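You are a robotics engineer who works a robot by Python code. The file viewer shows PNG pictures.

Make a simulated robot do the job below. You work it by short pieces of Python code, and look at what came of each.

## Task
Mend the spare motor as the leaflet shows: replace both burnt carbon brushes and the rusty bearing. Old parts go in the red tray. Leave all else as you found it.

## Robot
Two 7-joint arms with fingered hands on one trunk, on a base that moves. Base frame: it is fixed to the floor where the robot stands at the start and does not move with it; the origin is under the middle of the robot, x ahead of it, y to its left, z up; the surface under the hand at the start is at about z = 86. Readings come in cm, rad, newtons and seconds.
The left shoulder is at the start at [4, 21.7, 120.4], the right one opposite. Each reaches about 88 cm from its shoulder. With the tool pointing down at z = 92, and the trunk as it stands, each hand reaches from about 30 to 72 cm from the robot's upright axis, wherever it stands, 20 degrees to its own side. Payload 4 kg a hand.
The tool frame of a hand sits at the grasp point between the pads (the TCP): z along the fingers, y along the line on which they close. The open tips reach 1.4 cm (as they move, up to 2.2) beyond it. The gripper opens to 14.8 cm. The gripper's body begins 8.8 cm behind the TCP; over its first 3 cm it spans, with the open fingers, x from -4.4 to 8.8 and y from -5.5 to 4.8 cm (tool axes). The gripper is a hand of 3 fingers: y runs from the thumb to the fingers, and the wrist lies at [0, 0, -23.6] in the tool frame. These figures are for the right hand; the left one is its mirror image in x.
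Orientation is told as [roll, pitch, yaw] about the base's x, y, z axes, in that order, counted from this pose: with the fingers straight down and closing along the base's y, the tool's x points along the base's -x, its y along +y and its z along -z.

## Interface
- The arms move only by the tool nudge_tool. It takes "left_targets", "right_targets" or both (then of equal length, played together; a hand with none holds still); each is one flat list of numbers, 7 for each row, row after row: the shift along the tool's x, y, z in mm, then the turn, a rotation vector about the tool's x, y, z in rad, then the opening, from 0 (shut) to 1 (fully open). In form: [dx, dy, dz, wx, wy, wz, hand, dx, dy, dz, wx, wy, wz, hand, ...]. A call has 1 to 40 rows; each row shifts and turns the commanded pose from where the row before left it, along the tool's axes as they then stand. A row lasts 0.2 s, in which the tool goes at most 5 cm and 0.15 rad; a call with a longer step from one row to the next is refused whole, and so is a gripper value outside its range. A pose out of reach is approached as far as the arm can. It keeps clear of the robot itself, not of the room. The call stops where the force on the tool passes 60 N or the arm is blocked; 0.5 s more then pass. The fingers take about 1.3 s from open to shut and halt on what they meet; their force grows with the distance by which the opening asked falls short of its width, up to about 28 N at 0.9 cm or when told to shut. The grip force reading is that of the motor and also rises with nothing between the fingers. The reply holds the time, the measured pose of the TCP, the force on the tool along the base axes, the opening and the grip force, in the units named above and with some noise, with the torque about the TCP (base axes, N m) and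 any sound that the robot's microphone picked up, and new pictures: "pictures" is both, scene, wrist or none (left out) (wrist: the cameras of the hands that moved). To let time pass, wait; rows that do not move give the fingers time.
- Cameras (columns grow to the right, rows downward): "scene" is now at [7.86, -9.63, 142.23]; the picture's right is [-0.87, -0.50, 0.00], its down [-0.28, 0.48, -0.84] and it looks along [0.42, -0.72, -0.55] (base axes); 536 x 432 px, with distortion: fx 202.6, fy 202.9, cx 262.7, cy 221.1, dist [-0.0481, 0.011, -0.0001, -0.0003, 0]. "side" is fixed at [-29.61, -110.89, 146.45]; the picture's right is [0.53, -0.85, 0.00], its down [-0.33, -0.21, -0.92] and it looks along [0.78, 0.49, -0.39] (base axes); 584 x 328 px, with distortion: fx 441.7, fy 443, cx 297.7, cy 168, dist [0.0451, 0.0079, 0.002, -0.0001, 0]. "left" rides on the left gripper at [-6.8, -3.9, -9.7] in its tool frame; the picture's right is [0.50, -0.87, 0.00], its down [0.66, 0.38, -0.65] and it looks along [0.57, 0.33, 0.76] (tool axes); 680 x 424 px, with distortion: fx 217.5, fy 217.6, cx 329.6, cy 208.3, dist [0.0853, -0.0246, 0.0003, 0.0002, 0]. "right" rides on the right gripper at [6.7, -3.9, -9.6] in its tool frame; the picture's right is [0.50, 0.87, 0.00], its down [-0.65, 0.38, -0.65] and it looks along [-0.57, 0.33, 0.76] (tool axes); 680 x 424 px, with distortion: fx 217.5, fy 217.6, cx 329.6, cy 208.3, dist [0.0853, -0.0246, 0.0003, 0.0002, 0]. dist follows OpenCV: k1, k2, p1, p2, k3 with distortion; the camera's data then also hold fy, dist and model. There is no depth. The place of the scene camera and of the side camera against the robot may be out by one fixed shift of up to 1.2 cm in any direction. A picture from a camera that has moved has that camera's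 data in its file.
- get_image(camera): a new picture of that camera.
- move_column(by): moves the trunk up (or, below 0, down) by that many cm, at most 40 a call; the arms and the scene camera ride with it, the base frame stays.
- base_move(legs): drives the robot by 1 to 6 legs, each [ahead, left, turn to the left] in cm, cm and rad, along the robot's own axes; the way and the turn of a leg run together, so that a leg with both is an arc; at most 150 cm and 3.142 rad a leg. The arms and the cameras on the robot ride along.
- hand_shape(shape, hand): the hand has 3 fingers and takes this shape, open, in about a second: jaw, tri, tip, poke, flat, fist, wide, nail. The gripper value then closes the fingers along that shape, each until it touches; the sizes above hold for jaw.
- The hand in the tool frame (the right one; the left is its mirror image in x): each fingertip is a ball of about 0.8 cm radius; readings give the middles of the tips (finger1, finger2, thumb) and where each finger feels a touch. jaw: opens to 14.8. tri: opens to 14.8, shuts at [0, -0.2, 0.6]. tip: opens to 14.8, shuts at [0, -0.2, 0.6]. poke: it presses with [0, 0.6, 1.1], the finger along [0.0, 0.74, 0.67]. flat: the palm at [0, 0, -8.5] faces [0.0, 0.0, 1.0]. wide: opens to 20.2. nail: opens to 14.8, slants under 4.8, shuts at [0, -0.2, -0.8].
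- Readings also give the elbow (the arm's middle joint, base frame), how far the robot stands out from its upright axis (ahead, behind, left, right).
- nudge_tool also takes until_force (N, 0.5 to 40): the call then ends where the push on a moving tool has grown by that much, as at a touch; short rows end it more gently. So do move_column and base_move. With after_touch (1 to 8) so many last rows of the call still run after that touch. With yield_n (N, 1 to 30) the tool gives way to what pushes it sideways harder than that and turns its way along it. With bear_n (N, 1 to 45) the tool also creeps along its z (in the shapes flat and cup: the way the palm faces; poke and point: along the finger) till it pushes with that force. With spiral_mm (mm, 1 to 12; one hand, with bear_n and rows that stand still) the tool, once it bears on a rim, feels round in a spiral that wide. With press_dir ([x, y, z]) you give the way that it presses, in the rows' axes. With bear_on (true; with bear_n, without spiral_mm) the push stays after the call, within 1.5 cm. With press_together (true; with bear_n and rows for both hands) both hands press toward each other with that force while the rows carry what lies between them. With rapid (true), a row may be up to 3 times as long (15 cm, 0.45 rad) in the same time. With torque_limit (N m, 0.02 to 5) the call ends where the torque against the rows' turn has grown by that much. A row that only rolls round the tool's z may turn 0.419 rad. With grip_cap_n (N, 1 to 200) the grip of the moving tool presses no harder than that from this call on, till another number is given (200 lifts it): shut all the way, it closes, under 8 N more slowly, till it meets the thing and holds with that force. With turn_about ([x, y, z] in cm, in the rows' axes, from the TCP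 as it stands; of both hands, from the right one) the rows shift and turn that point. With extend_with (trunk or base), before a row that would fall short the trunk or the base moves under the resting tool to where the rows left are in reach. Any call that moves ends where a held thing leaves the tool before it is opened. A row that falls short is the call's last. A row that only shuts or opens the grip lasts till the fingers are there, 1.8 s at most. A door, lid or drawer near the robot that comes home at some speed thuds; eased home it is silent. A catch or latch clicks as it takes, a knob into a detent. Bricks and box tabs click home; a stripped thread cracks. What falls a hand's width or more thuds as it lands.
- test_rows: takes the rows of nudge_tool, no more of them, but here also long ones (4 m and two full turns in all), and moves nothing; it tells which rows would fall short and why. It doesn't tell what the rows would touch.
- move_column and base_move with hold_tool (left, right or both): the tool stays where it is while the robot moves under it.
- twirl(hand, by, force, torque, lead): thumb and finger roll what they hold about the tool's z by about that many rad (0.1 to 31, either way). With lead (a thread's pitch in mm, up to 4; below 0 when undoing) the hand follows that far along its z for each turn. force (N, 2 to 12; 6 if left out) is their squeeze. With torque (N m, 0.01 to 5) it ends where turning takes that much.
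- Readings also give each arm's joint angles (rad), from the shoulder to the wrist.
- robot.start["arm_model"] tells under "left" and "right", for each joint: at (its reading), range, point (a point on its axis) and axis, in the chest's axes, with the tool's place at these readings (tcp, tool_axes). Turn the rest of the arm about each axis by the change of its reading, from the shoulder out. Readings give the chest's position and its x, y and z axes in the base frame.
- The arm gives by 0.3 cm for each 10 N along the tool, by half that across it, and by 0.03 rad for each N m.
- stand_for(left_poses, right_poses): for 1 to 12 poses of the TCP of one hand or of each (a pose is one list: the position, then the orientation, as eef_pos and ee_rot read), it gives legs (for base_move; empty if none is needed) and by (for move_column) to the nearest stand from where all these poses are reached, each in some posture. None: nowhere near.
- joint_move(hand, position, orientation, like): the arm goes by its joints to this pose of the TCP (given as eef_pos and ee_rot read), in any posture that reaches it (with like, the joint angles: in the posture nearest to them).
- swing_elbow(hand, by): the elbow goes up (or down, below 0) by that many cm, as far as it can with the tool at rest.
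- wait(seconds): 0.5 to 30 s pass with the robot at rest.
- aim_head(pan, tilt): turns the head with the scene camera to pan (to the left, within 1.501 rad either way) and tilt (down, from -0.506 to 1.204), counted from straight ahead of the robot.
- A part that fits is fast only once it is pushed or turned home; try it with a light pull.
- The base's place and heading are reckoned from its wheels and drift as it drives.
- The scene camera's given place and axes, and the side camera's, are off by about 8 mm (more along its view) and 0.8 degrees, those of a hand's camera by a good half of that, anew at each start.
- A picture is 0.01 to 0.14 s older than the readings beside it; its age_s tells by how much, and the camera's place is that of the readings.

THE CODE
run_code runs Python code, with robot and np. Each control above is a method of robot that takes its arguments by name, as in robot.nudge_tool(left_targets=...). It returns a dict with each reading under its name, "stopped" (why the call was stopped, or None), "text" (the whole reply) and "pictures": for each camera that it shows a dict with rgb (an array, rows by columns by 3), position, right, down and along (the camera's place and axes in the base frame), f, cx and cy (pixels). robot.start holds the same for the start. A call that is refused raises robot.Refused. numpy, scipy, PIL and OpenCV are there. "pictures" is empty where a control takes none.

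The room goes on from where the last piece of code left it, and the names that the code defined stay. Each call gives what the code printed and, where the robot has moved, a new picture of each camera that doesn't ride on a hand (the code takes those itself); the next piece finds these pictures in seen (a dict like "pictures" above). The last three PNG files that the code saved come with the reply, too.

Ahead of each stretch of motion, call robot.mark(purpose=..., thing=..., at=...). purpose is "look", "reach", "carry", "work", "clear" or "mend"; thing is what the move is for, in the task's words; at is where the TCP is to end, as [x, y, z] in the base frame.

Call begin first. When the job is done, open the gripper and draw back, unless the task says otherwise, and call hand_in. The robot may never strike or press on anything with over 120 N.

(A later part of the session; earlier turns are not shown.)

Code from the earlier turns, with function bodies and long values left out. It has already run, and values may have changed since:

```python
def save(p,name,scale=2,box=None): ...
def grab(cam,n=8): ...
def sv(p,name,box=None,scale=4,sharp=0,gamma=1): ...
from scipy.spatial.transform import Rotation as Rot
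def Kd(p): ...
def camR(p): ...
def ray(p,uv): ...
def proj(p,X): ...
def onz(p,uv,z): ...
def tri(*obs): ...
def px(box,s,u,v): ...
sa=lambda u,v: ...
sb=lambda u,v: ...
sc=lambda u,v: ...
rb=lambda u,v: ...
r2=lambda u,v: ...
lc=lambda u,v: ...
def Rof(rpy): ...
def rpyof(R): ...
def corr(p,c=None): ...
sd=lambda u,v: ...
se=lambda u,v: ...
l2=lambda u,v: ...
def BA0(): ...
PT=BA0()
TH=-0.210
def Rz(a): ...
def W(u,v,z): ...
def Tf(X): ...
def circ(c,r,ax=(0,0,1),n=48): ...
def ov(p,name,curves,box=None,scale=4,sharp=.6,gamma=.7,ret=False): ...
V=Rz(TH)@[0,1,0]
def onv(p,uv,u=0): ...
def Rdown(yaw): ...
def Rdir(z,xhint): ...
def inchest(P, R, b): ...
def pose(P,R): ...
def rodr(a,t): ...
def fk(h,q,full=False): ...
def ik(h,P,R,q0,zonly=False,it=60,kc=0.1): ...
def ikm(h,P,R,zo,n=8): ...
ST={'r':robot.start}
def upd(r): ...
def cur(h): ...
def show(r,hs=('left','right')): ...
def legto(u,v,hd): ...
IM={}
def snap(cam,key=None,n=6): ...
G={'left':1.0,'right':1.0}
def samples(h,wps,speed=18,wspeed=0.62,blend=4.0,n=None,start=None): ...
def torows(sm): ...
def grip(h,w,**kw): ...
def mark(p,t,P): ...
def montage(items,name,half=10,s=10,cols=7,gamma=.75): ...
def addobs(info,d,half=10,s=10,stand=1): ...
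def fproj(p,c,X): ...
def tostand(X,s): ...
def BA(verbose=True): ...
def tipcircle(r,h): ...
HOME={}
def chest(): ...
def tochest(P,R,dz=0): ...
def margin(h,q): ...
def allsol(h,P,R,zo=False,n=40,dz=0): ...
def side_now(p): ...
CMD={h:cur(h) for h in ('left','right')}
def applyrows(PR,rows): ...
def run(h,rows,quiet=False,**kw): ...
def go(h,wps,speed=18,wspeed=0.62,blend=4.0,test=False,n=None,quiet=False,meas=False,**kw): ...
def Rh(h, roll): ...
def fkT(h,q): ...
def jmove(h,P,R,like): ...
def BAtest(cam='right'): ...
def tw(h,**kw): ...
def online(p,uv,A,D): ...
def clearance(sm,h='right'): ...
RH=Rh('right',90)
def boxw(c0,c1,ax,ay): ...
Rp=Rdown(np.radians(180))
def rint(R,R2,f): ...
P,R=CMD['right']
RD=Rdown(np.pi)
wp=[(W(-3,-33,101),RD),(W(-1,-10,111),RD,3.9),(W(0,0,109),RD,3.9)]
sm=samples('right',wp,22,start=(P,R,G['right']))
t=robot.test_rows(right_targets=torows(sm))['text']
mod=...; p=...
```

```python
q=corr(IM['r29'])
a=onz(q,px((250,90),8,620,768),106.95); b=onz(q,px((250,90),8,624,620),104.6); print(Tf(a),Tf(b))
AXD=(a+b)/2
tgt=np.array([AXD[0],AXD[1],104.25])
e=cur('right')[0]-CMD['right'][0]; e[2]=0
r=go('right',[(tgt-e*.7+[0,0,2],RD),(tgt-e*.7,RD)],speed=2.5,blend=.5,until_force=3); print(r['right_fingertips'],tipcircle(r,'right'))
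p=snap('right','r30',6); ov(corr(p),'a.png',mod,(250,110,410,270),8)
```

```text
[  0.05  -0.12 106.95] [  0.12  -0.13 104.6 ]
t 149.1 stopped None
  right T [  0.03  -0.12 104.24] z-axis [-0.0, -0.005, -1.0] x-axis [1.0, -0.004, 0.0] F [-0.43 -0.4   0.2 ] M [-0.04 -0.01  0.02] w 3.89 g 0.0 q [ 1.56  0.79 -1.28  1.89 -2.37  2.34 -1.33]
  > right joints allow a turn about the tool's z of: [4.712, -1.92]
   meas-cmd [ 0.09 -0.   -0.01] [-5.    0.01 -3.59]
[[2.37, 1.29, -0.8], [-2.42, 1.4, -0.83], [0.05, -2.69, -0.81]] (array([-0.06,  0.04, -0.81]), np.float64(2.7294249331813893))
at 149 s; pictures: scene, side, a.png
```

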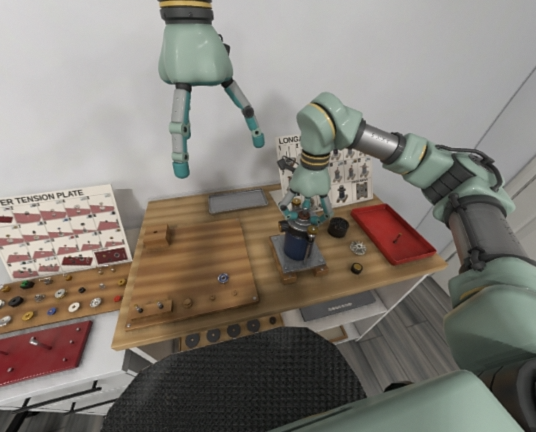

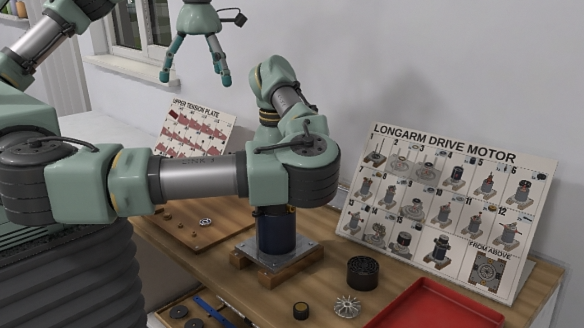

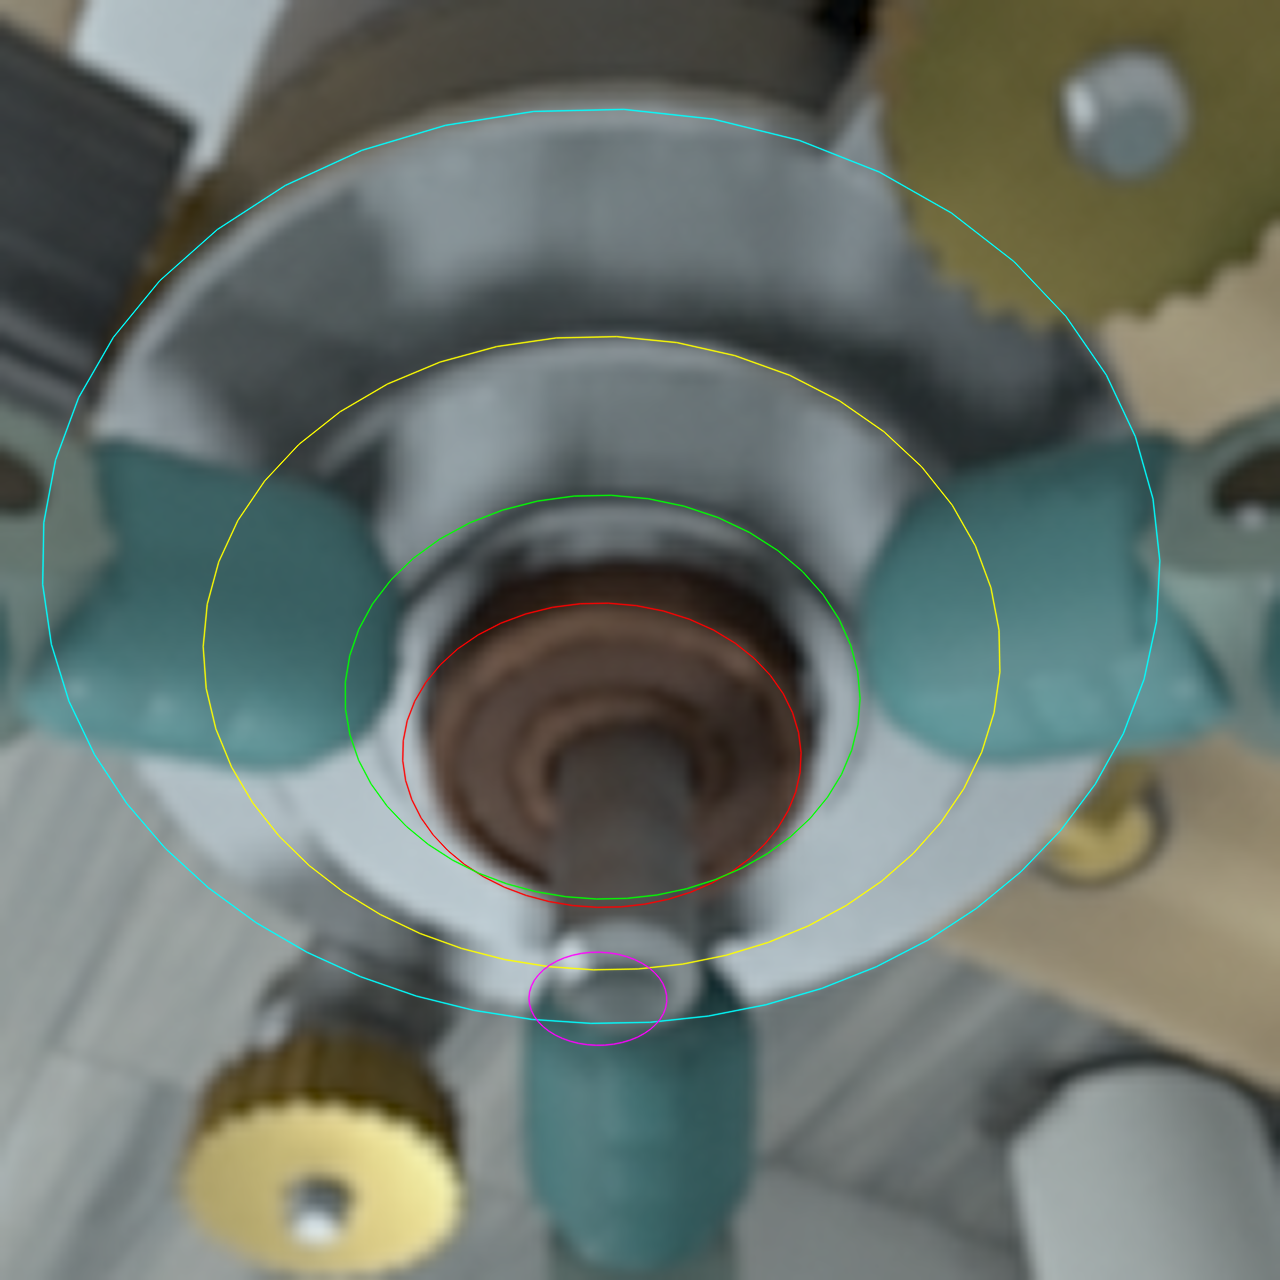

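```python
P,R=CMD['right']
run('right',[0,0,1.2,0,0,0,G['right']],quiet=True)
r=grip('right',0,grip_cap_n=12); tc=tipcircle(r,'right'); print(r['right_fingertips'],tc)
P,R=cur('right'); print('centre',Tf(P+R@tc[0]),[Tf(P+R@np.array(t)) for t in r['right_touch'] if t])
p=snap('right','r31',6); ov(corr(p),'a.png',[],(250,110,410,270),8)
```

```text
t 151.5 stopped None
  right T [ -0.05  -0.1  104.18] z-axis [-0.0, -0.005, -1.0] x-axis [1.0, -0.004, 0.0] F [-0.39 -0.08  2.  ] M [ 0.   -0.01  0.  ] w 2.67 g 8.7 q [ 1.55  0.78 -1.28  1.89 -2.37  2.34 -1.32]
  > right joints allow a turn about the tool's z of: [4.712, -1.92]
   right_touch [[1.32, 0.67, -0.4], [-1.3, 0.49, -0.29], [0.04, -1.67, -0.19]]
   meas-cmd [0.01 0.01 0.05] [-5.    0.01 -3.59]
[[1.69, 1.01, -0.99], [-1.77, 1.0, -0.91], [-0.02, -2.24, -0.88]] (array([-0.04, -0.16, -0.93]), np.float64(2.083685001177187))
centre [ -0.09   0.06 105.11] [array([  1.27,  -0.78, 104.58]), array([ -1.35,  -0.59, 104.47]), array([ -0.01,   1.57, 104.36])]
at 151 s; pictures: scene, side, a.png
```

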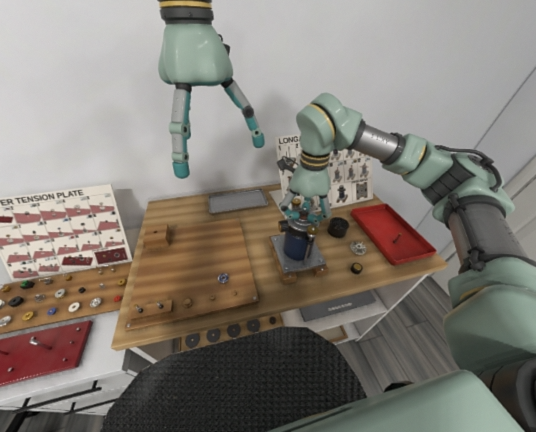

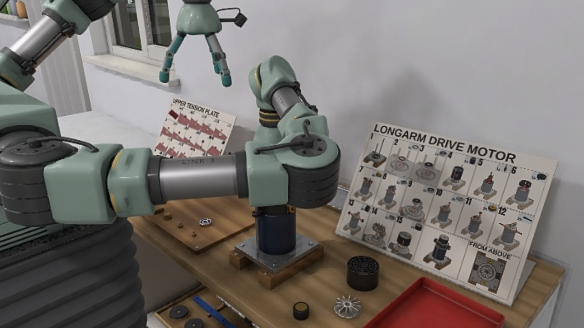

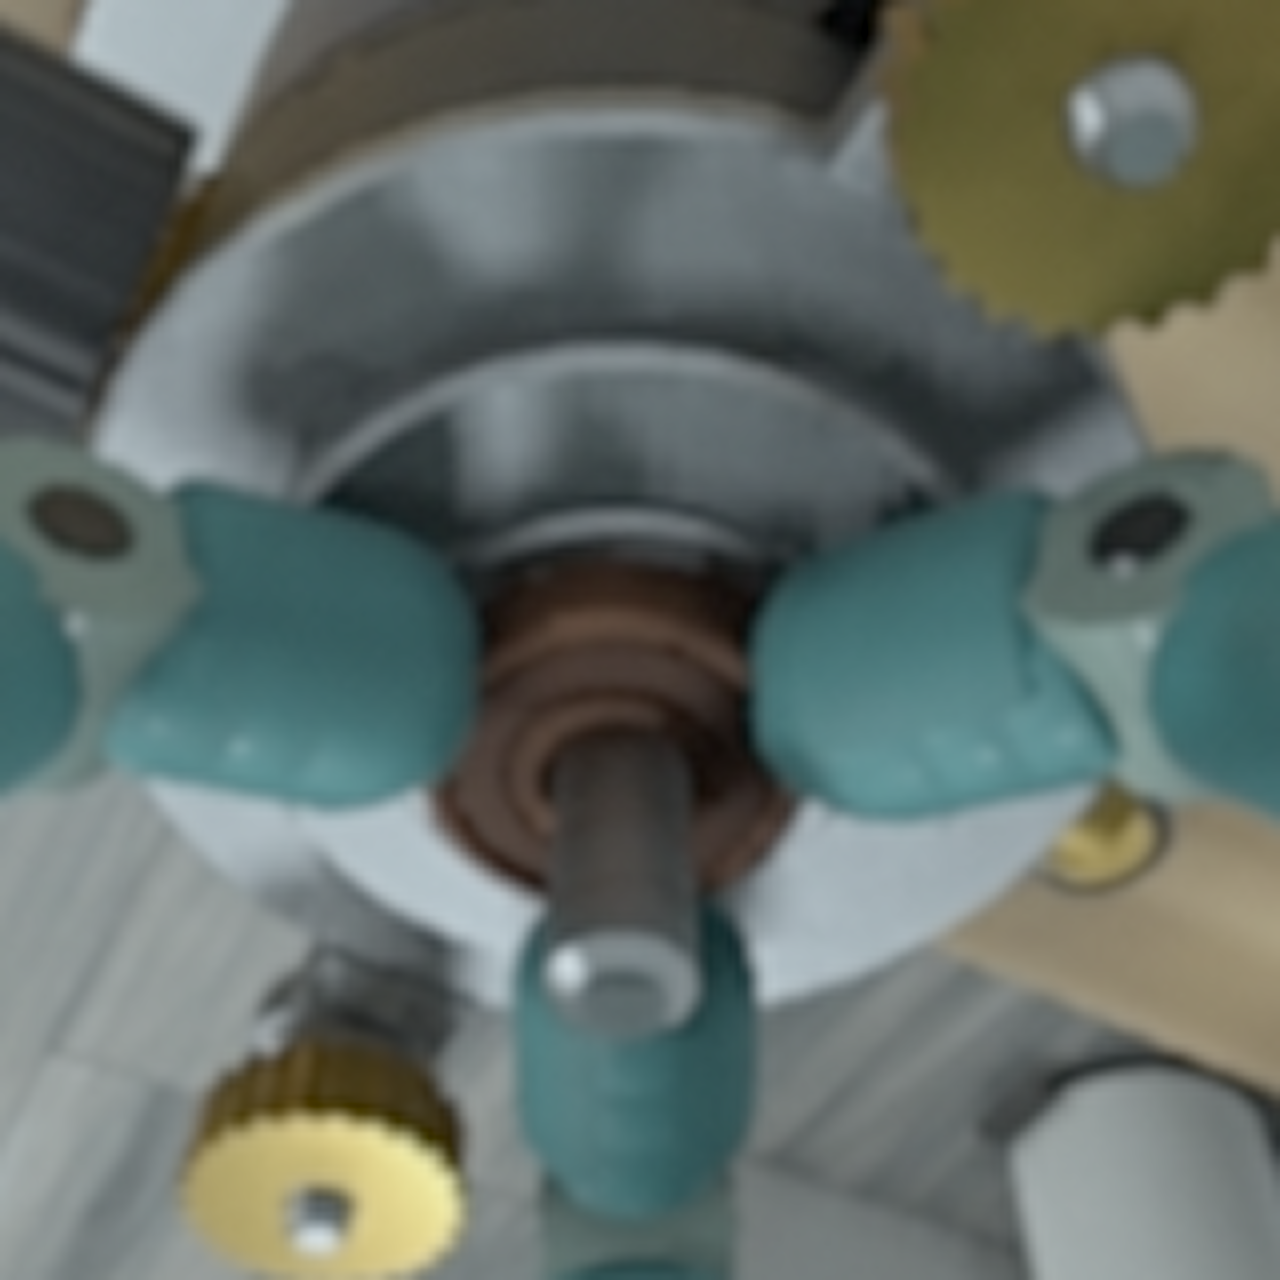

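```python
HOME['brg']=(cur('right'),CMD['right'],tc)
P,R=CMD['right']
mark('carry','rusty bearing',W(5,-36,88))
r=go('right',[(P+[0,0,1.2],R)],speed=1.5,until_force=15); print(r['right_fingertips'],tipcircle(r,'right'))
p=snap('right','r32',6); ov(corr(p),'a.png',[],(250,110,410,270),8)
```

```text
t 153.3 stopped None
  right T [ -0.04  -0.07 105.21] z-axis [-0.0, -0.005, -1.0] x-axis [1.0, -0.004, 0.0] F [-0.4   0.43 -0.3 ] M [-0.    0.02 -0.02] w 2.61 g 8.6 q [ 1.58  0.79 -1.28  1.88 -2.35  2.35 -1.33]
  > right joints allow a turn about the tool's z of: [4.712, -1.92]
   right_touch [[1.43, 0.62, -0.15], [-1.18, 0.53, -0.22], [-0.03, -1.68, -0.18]]
   meas-cmd [ 0.02  0.04 -0.12] [-5.    0.01 -3.59]
[[1.65, 0.96, -0.91], [-1.56, 1.03, -0.88], [-0.02, -2.24, -0.88]] (array([ 0.02, -0.22, -0.89]), np.float64(2.0160856583141005))
at 153 s; pictures: scene, side, a.png
```

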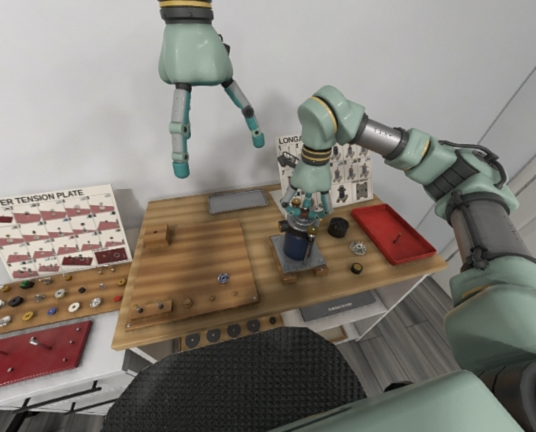

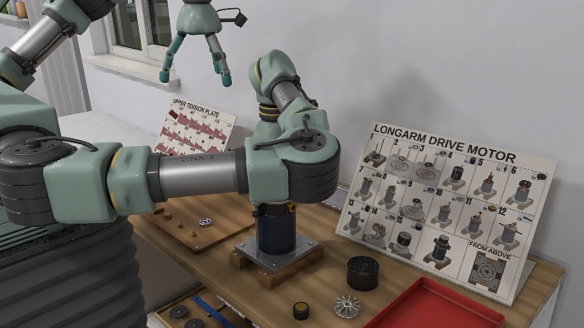

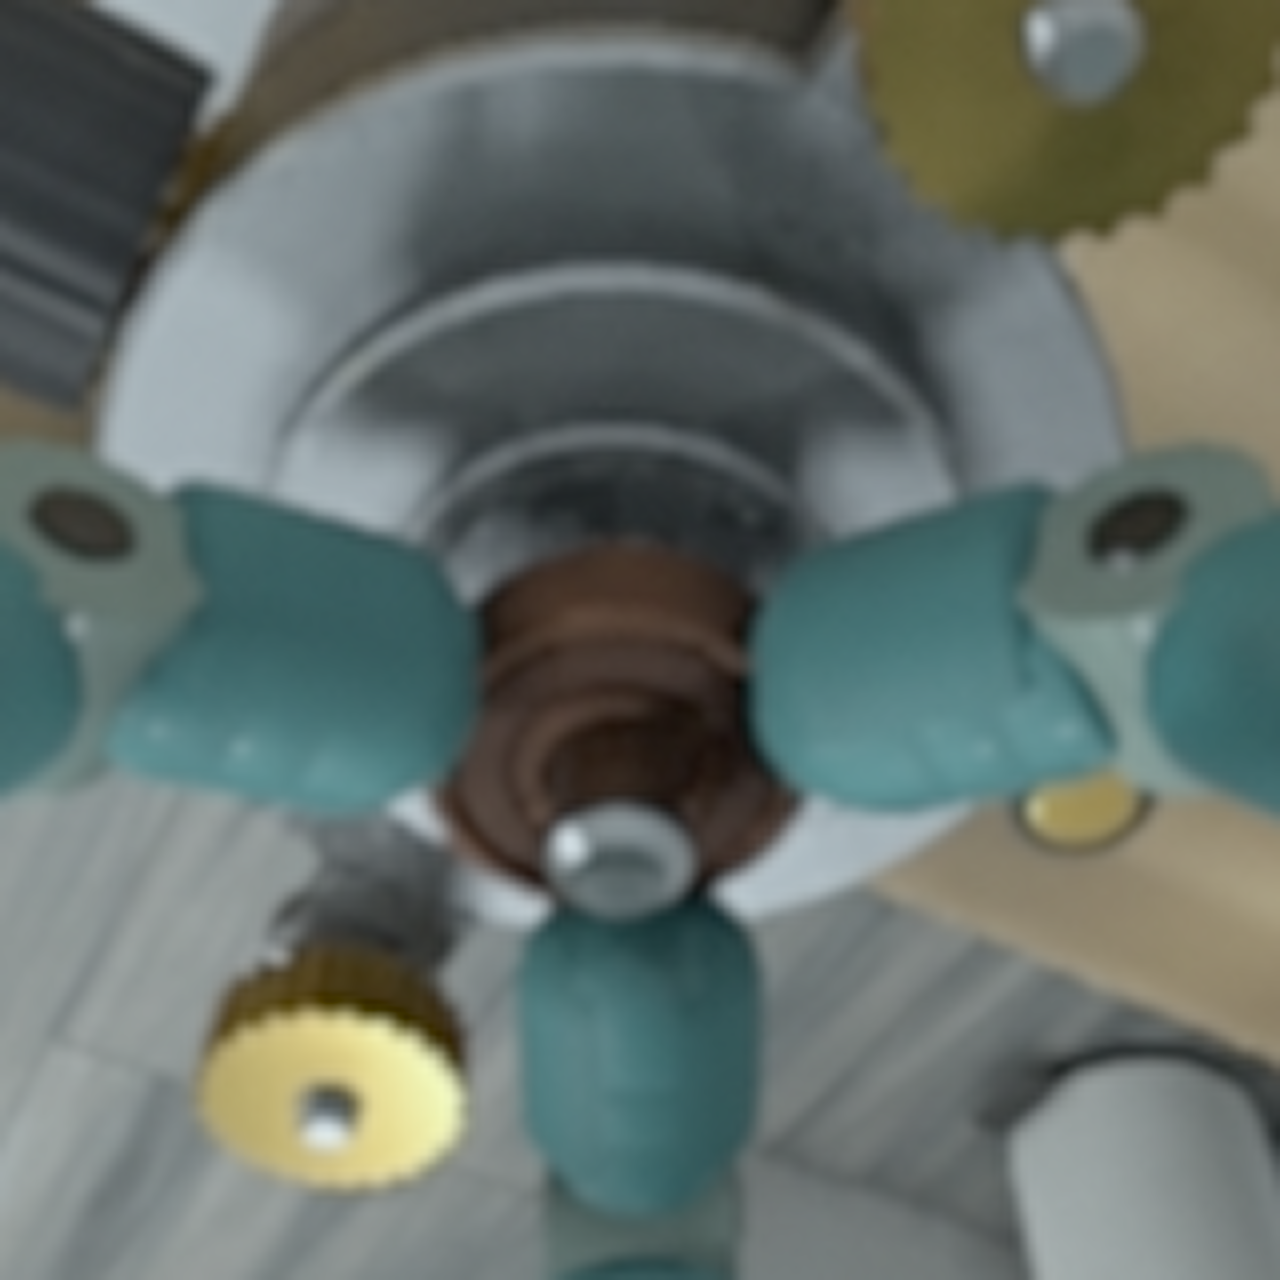

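```python
def go2(wl,wr,speed=20,blend=4,test=False,n=None,**kw):
    sl=(*CMD['left'],G['left']); sr=(*CMD['right'],G['right'])
    if n is None: n=max(len(samples('left',wl,speed,.62,blend,start=sl)),len(samples('right',wr,speed,.62,blend,start=sr)))-1
    a=samples('left',wl,speed,.62,blend,n,start=sl); b=samples('right',wr,speed,.62,blend,n,start=sr)
    ra,rb_=torows(a),torows(b)
    if test:
        t=robot.test_rows(left_targets=ra,right_targets=rb_)['text']; print(n,t); return t,a,b
    r=upd(robot.nudge_tool(left_targets=ra,right_targets=rb_,**kw))
    for h,rr in (('left',ra),('right',rb_)):
        G[h]=rr[-1]; CMD[h]=cur(h) if (r['stopped'] or 'out of reach' in r['text']) else applyrows(CMD[h],rr)
    show(r)
    for h in CMD: print('   meas-cmd',h,(cur(h)[0]-CMD[h][0])@Rz(TH))
    return r
P,R=CMD['right']
r=go('right',[(P+[0,0,3.3],R)],speed=5,quiet=True)
LH=Rh('left',-90)
CMD['left']=cur('left')
wl=[(W(0,13,101.66),LH)]
wr=[(W(0,-3,111),RD),(W(4,-31,101),RD),(W(5,-35.3,93),RD),(W(5,-35.3,87.9),RD)]
t,a,b=go2(wl,wr,test=True); clearance(a,'left'); print(); clearance(b)
```

```text
14 every row is in reach
left fingertips at the last pose, as now bent (base frame): [[50.2, -50.2, 97.7], [36.3, -47.3, 97.7], [43.2, -48.8, 110.0]]
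right fingertips at the last pose, as now bent (base frame): [[39.7, -98.1, 89.0], [36.4, -97.4, 88.9], [38.7, -94.7, 88.9]]
  tcp [ -1.82  20.77 126.04] cam [  5.39  16.55 135.62] wrist [ -1.8   20.72 149.64]
  tcp [ -1.63  19.96 123.52] cam [  5.58  17.35 133.66] wrist [ -1.61  23.74 146.81]
  tcp [ -1.34  18.73 119.65] cam [  5.86  18.71 130.12] wrist [ -1.33  28.14 141.29]
  tcp [ -1.05  17.5  115.78] cam [  6.15  20.06 125.94] wrist [ -1.04  31.96 134.43]
  tcp [ -0.77  16.27 111.92] cam [  6.44  21.26 121.13] wrist [ -0.76  34.89 126.42]
  tcp [ -0.48  15.04 108.05] cam [  6.73  22.15 115.74] wrist [ -0.47  36.66 117.5 ]
  tcp [ -0.19  13.8  104.18] cam [  7.01  22.6  109.88] wrist [ -0.19  37.09 108.  ]
  tcp [  0.    13.   101.66] cam [  7.2   22.6  105.86] wrist [ -0.    36.6  101.66]

  tcp [ -0.06  -0.11 108.63] cam [  7.14   4.09 118.23] wrist [ -0.06  -0.11 132.23]
  tcp [  0.17  -4.15 110.54] cam [  7.37   0.05 120.14] wrist [  0.17  -4.15 134.14]
  tcp [  1.18 -11.25 108.05] cam [  8.38  -7.05 117.65] wrist [  1.18 -11.25 131.65]
  tcp [  2.19 -18.35 105.52] cam [  9.39 -14.15 115.12] wrist [  2.19 -18.35 129.12]
  tcp [  3.21 -25.45 102.98] cam [ 10.41 -21.25 112.58] wrist [  3.21 -25.45 126.58]
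  tcp [  4.17 -31.63  99.36] cam [ 11.37 -27.43 108.96] wrist [  4.17 -31.63 122.96]
  tcp [  4.94 -35.03  92.79] cam [ 12.14 -30.83 102.39] wrist [  4.94 -35.03 116.39]
  tcp [  5.  -35.3  87.9] cam [ 12.2 -31.1  97.5] wrist [  5.  -35.3 111.5]
at 155 s; pictures: scene, side
```

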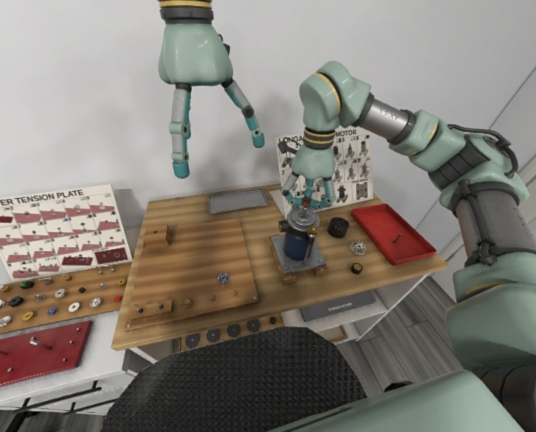

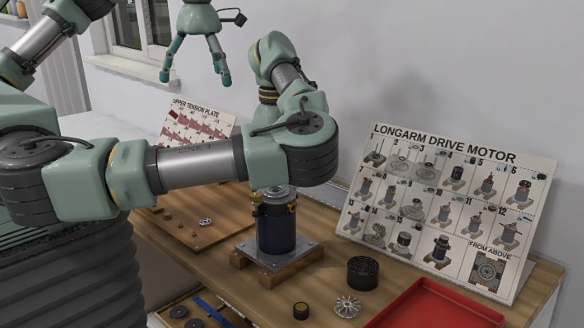

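```python
p=snap('right','r33',4); ov(corr(p),'c.png',[],(250,90,410,250),7)
r=upd(robot.hand_shape(shape='tip',hand='left')); G['left']=1.0
wl=[(W(0,13,101.66),LH,5.0)]
go2(wl,wr,n=17)
r=go('right',[(W(5,-35.3,86.4),RD)],speed=1.8,until_force=2.5)
mark('clear','rusty bearing',W(5,-35.3,95))
r=grip('right',4.0)
p=snap('right','r34',3); ov(corr(p),'b.png',[],(150,40,510,340),3)
p=snap('left','l2',6)
mod=[circ(W(0,6.35,101.66),1.47,V),circ(W(0,4.5,101.66),1.47,V),circ(W(-5.7,0,104.9),1.3),circ(W(5.7,0,104.9),1.3),circ(W(0,0,106.95),.45)]
ov(corr(p),'a.png',mod,None,2)
```

```text
t 160.2 stopped None
  left T [ -0.09  13.05 101.79] z-axis [0.004, -1.0, -0.001] x-axis [-1.0, -0.004, 0.001] F [-0.51 -0.01 -0.9 ] M [-0.04  0.01  0.01] w 4.98 g 0.1 q [ 0.7   0.39 -0.83  1.73 -1.4   0.86 -1.29]
  right T [  4.86 -35.41  88.18] z-axis [-0.0, -0.005, -1.0] x-axis [1.0, -0.004, 0.0] F [-0.46 -0.71  0.  ] M [-0.01  0.04 -0.03] w 2.63 g 8.5 q [ 1.35  1.05 -1.45  0.94 -2.15  1.73 -2.22]
  > left joints allow a turn about the tool's z of: [1.571, -6.283]
  > right joints allow a turn about the tool's z of: [5.411, -0.698]
   right_touch [[1.26, 0.52, -0.16], [-1.28, 0.47, -0.35], [-0.05, -1.68, -0.28]]
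   meas-cmd left [-0.09  0.05  0.13]
   meas-cmd right [-0.14 -0.11  0.28]
t 161.8 stopped None
  right T [  5.06 -35.61  86.67] z-axis [-0.0, -0.005, -1.0] x-axis [1.0, -0.002, 0.0] F [-0.2  -0.04  0.2 ] M [ 0.04 -0.03  0.  ] w 2.63 g 8.9 q [ 1.32  1.03 -1.44  0.9  -2.14  1.7  -2.22]
  > right joints allow a turn about the tool's z of: [5.411, -0.698]
   right_touch [[1.31, 0.55, -0.17], [-1.27, 0.43, -0.3], [0.03, -1.71, -0.15]]
   meas-cmd [ 0.06 -0.31  0.27] [-5.    0.   -1.59]
t 162.9 stopped None
  right T [  5.05 -35.62  86.69] z-axis [-0.0, -0.005, -1.0] x-axis [1.0, -0.004, 0.0] F [-0.23 -0.36  0.7 ] M [ 0.03 -0.03 -0.02] w 3.82 g 0.1 q [ 1.32  1.03 -1.44  0.9  -2.14  1.7  -2.22]
  > right joints allow a turn about the tool's z of: [5.411, -0.698]
   meas-cmd [ 0.05 -0.32  0.29] [-5.    0.01 -3.59]
at 163 s; pictures: scene, side, c.png, b.png, a.png
```

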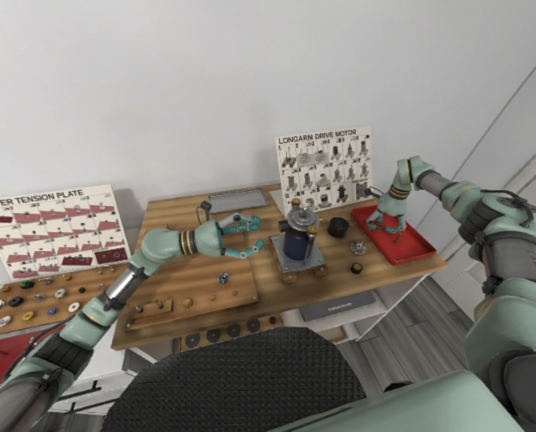

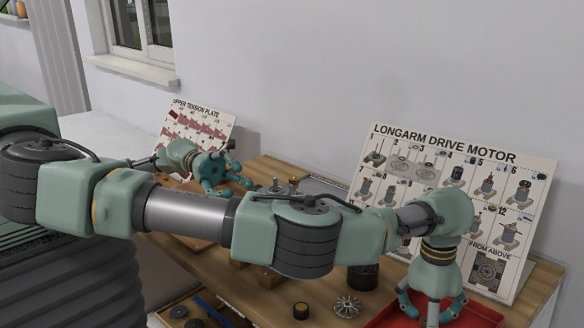

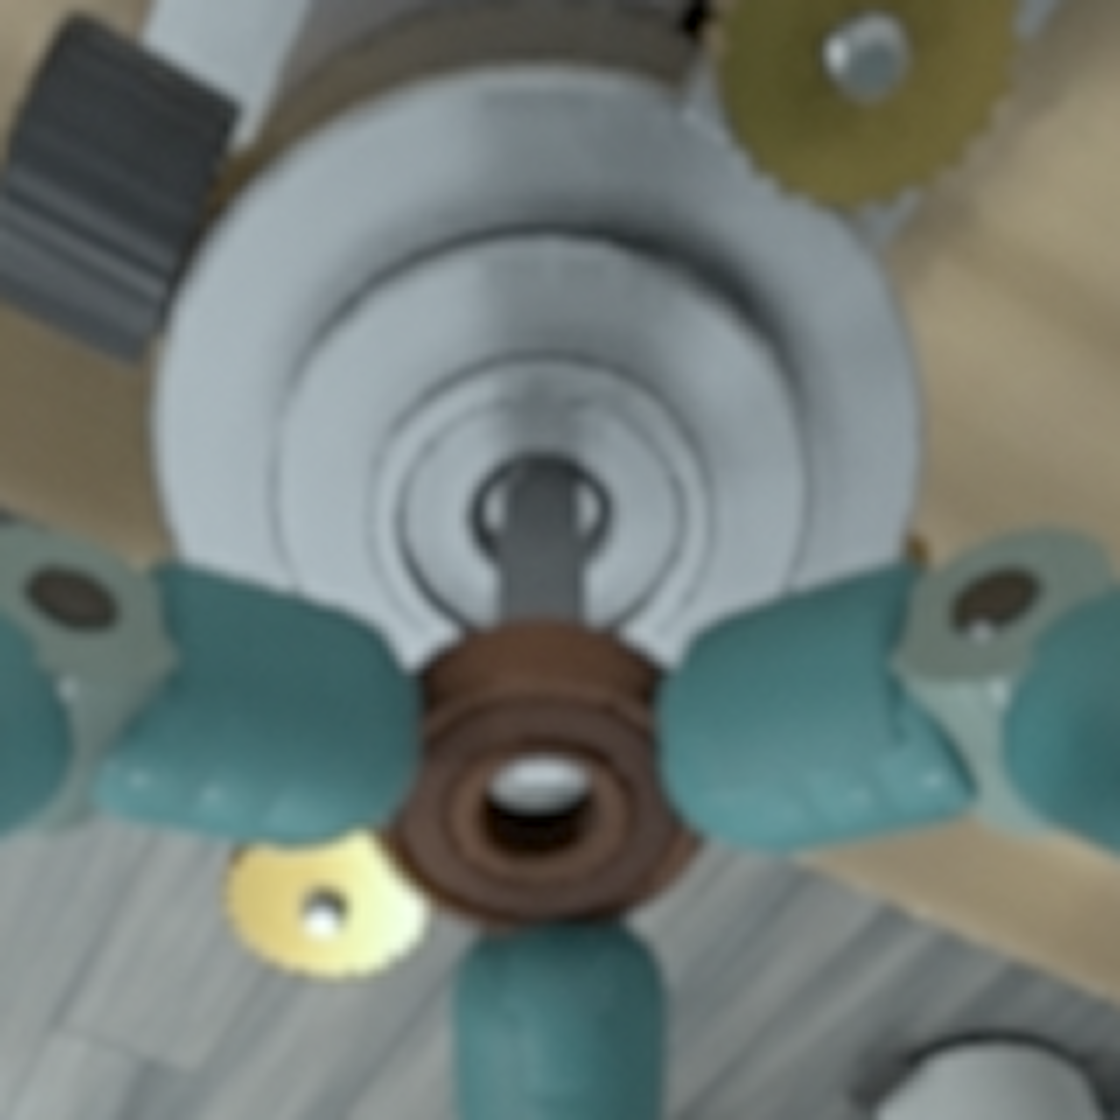

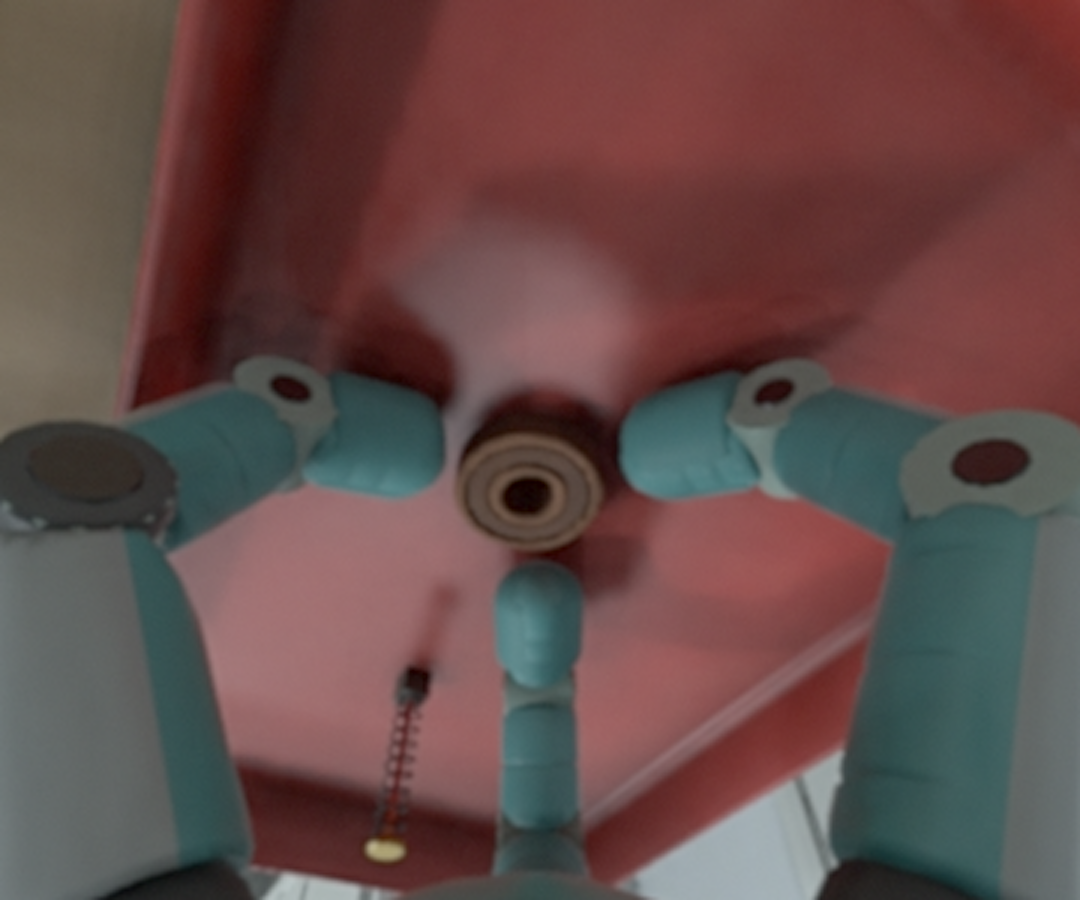

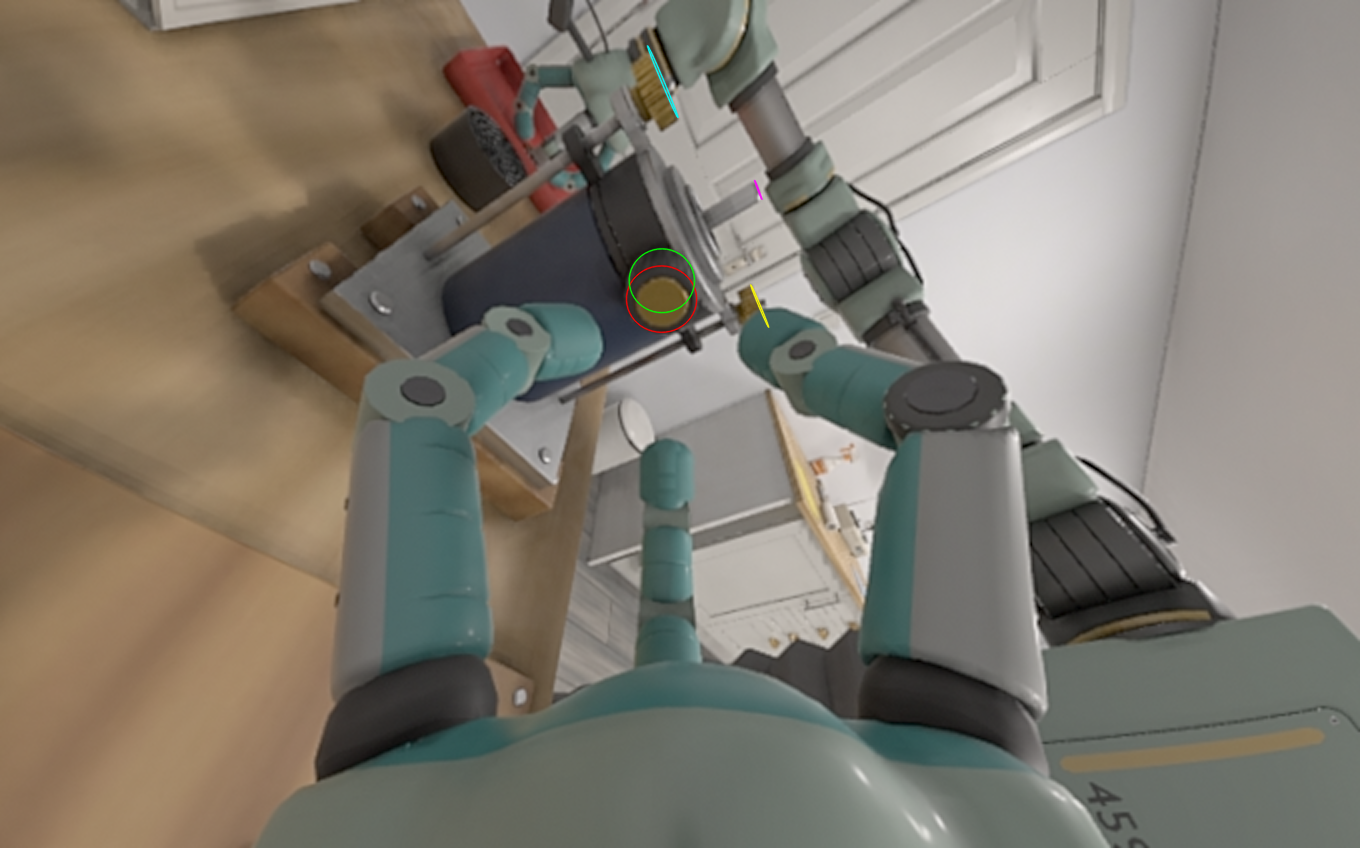

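```python
PT['capL face']=W(0,6.43,101.66); PT['foot screw BL']=W(7.85,5.0,89.13); PT['foot screw BR']=W(7.85,-5.0,89.13)
items=[('l2',k) for k in ['rod near top','rod far top','shaft top','capL face','plate screw FL','plate screw BL','plate screw BR','foot screw BL','foot screw BR','board screw FR']]
INFO=montage(items,'a.png',half=16,s=9,cols=5)
```

```text
at 163 s; pictures: a.png
```

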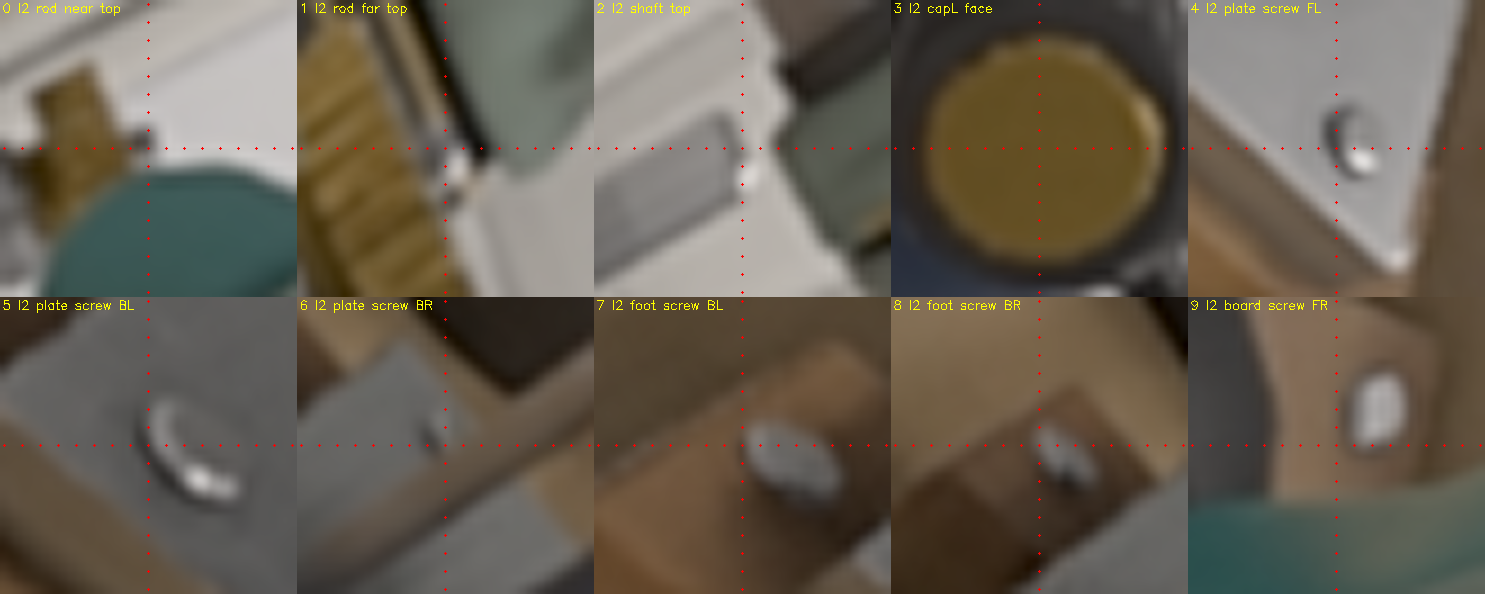

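```python
addobs(INFO,{0:(152,138),1:(161,165),2:(144,150),4:(170,138),5:(200,146),6:(150,131),9:(191,113)},half=16,s=9)
BA(False)
q=corr(IM['l2']); uv=INFO[3][2]+np.array([4,0])/9
o,d=ray(q,uv); X=o+d*((W(0,6.43,0)-o)@V)/(d@V); print('capL',Tf(X))
CL=X
mark('reach','left brush cap',CL)
Pl=CL-V*0.23; e=cur('left')[0]-CMD['left'][0]
wl=[(Pl+V*3-e*.7,LH,4.4),(Pl-e*.7,LH,4.4)]
P,R=CMD['right']
wr=[(P+[0,0,7],RD),(W(0,-22,108),rint(RD,RH,.5)),(W(-4,-9,115),RH,2.4)]
t,a,b=go2(wl,wr,test=True); clearance(b)
```

```text
side [0.42 0.68 1.18] [ 0.12 -0.32 -0.25]
scene [ 0.74  0.79 -0.55] [-0.17 -0.17 -0.58]
right [ 0.09 -0.13 -1.18] [-0.16 -0.15  0.42]
left [-0.18  0.25 -0.94] [-0.09  0.15 -0.47]
stand 0 [ 0.24 -0.05] 0.011922956288944584
cost 80.67702908151847
capL [  0.01   6.43 101.59]
16 every row is in reach
left fingertips at the last pose, as now bent (base frame): [[44.6, -56.1, 100.0], [39.1, -54.9, 100.0], [41.9, -55.5, 104.9]]
right fingertips at the last pose, as now bent (base frame): [[37.1, -70.3, 113.6], [32.4, -69.3, 113.6], [34.8, -69.8, 117.8]]
  tcp [  5.  -35.3  86.4] cam [ 12.2 -31.1  96. ] wrist [  5.  -35.3 110. ]
  tcp [  4.96 -35.2   91.47] cam [ 12.16 -31.06 101.09] wrist [  4.96 -35.34 115.07]
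  tcp [  3.81 -32.13  96.88] cam [ 11.01 -29.79 107.1 ] wrist [  3.81 -36.52 120.07]
  tcp [  2.25 -27.98 101.43] cam [  9.45 -28.19 111.91] wrist [  2.25 -37.87 122.86]
  tcp [  0.69 -23.84 105.98] cam [  7.89 -26.58 116.09] wrist [  0.69 -38.62 124.38]
  tcp [ -0.69 -19.74 109.21] cam [  6.51 -24.85 118.36] wrist [ -0.69 -38.54 123.48]
  tcp [ -1.94 -15.69 111.4 ] cam [  5.26 -22.87 119.03] wrist [ -1.94 -37.39 120.68]
  tcp [ -3.19 -11.64 113.58] cam [  4.01 -20.45 119.25] wrist [ -3.19 -34.94 117.33]
  tcp [ -4.  -9. 115.] cam [  3.2 -18.6 119.2] wrist [ -4.  -32.6 115. ]
at 163 s; pictures: scene, side
```

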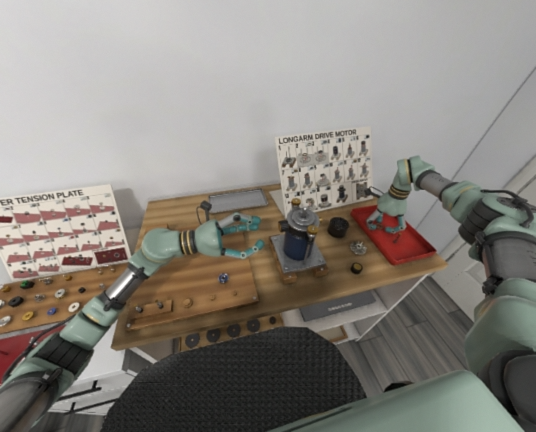

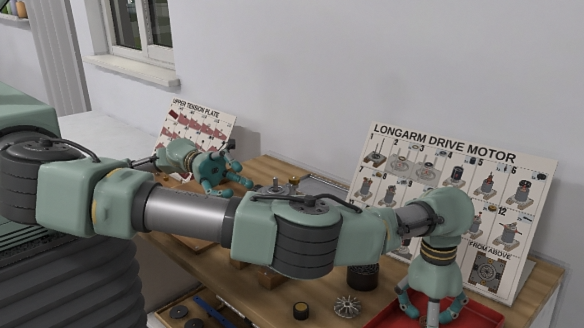

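```python
go2(wl,wr)
r=grip('left',0,grip_cap_n=8); tc=tipcircle(r,'left'); print(r['left_fingertips'],tc)
P,R_=cur('left'); print('centre',Tf(P+R_@tc[0]))
HOME['capL']=(cur('left'),tc)
p=snap('left','l3',4)
mod=[circ(CL+V*-.08,1.47,V),circ(CL-V*1.9,1.47,V)]
ov(corr(p),'a.png',mod,(200,90,460,310),5)
```

```text
t 167.3 stopped None
  left T [ -0.04   6.35 101.43] z-axis [0.004, -1.0, -0.001] x-axis [-1.0, -0.004, 0.001] F [-0.19 -0.55  0.1 ] M [-0.01  0.03 -0.01] w 4.34 g 0.0 q [ 0.73  0.25 -0.91  1.64 -1.47  0.78 -1.24]
  right T [ -3.89  -8.93 115.16] z-axis [0.003, 1.0, -0.008] x-axis [1.0, -0.003, -0.003] F [ 0.18 -0.37  0.4 ] M [ 0.03 -0.03 -0.02] w 2.39 g 0.1 q [ 0.93  1.31 -0.9   1.5  -0.7   1.72 -2.06]
  > left joints allow a turn about the tool's z of: [1.745, -6.283]
  > right joints allow a turn about the tool's z of: [5.236, -1.047]
   meas-cmd left [-0.1   0.19 -0.07]
   meas-cmd right [0.11 0.07 0.16]
t 169.4 stopped None
  left T [ -0.02   6.34 101.45] z-axis [0.004, -1.0, 0.001] x-axis [-1.0, -0.004, -0.001] F [ 0.08 -0.39  1.7 ] M [-0.05 -0.    0.01] w 2.57 g 7.5 q [ 0.73  0.24 -0.91  1.64 -1.47  0.78 -1.24]
  > left joints allow a turn about the tool's z of: [1.745, -6.283]
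   left_touch [[-1.41, 0.87, 0.63], [1.13, 0.7, 0.55], [-0.14, -1.51, 0.62]]
   meas-cmd [-0.09  0.19 -0.05] [-1.2 -1.   4. ]
[[-1.82, 1.08, 0.58], [1.79, 0.9, 0.45], [0.07, -2.08, 0.65]] (array([-0.07, -0.02,  0.56]), np.float64(2.0687958967444144))
centre [  0.04   5.78 101.47]
at 169 s; pictures: scene, side, a.png
```

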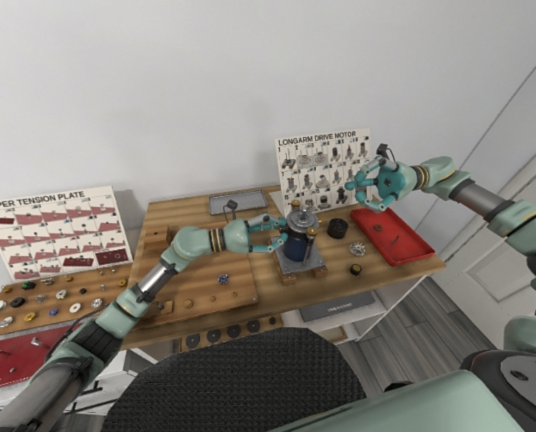

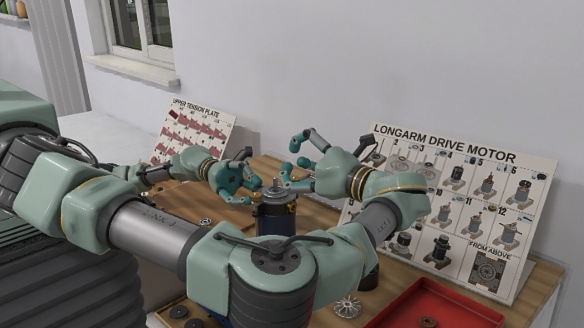

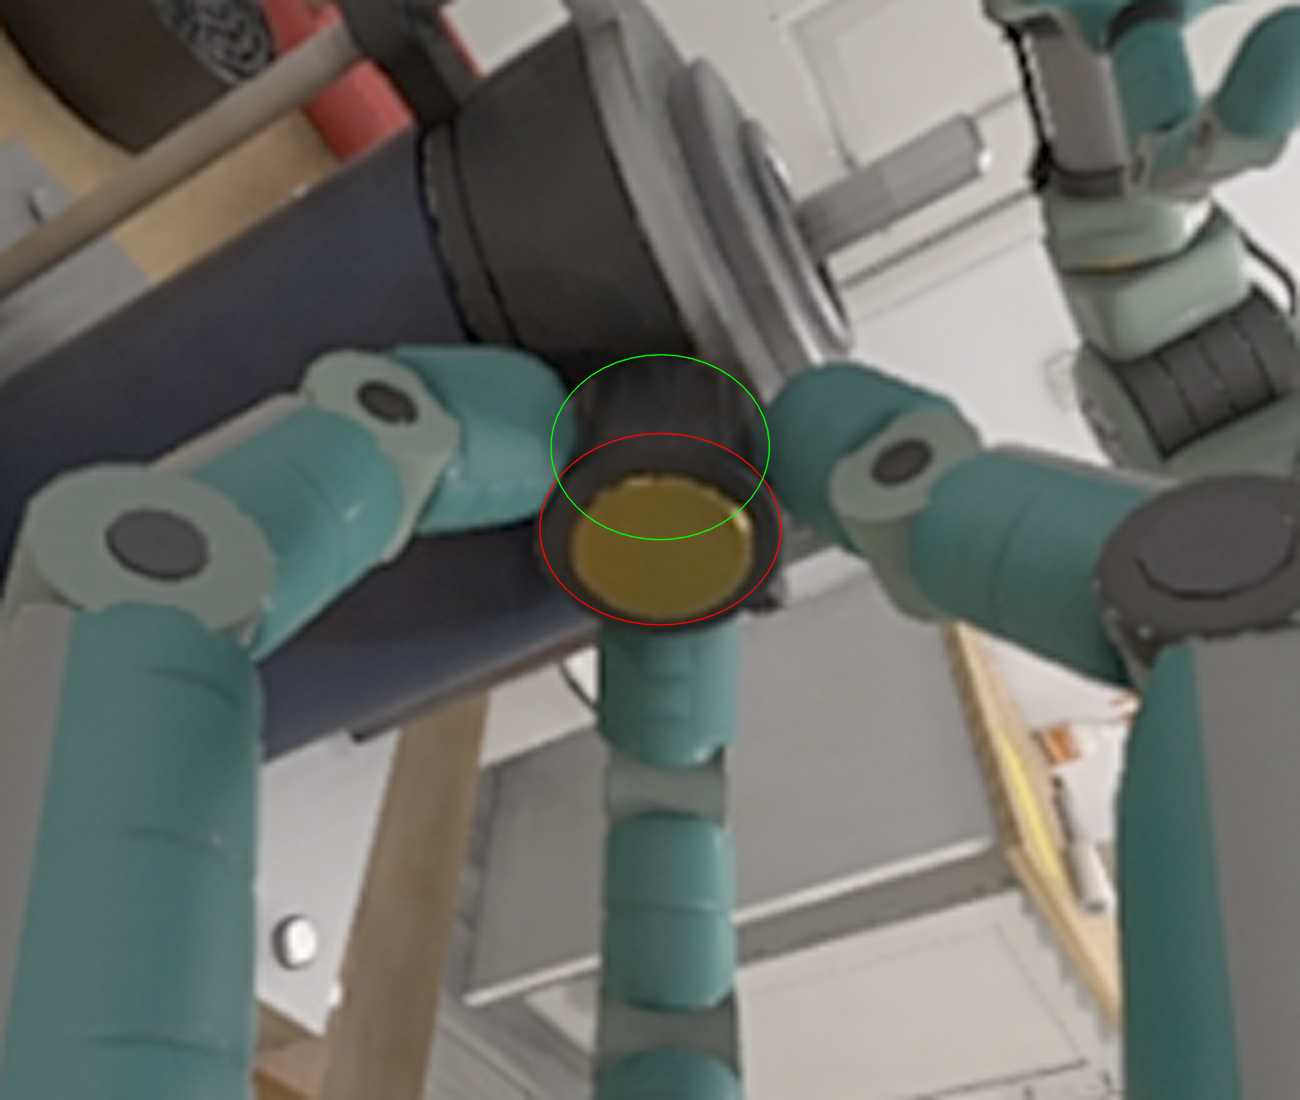

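```python
def armclear(h,q=None):
    q=ST['r'][h+'_joint angles'] if q is None else q
    P,R,pts=fkT(h,q); E=pts[3];Wr=pts[5]
    out=[]
    for k in('brush1 top','brush2 top','block hole'):
        X=PT[k]; t=np.clip((X-E)@(Wr-E)/((Wr-E)@(Wr-E)),0,1); out.append(round(float(np.linalg.norm(E+t*(Wr-E)-X)),1))
    return Tf(E),Tf(Wr),out
print(Tf(ST['r']['left_elbow']),armclear('left'))
s=snap('scene',None,3); sv(s,'a.png',(60,190,320,400),5,.6,.8)
s=snap('side',None,3); sv(s,'b.png',(60,120,300,240),6,.6,.8)
```

```text
[-17.35  51.41  95.16] (array([-17.48,  51.2 ,  94.99]), array([ -0.55,  30.07, 101.89]), [6.5, 6.9, 23.6])
at 169 s; pictures: a.png, b.png
```

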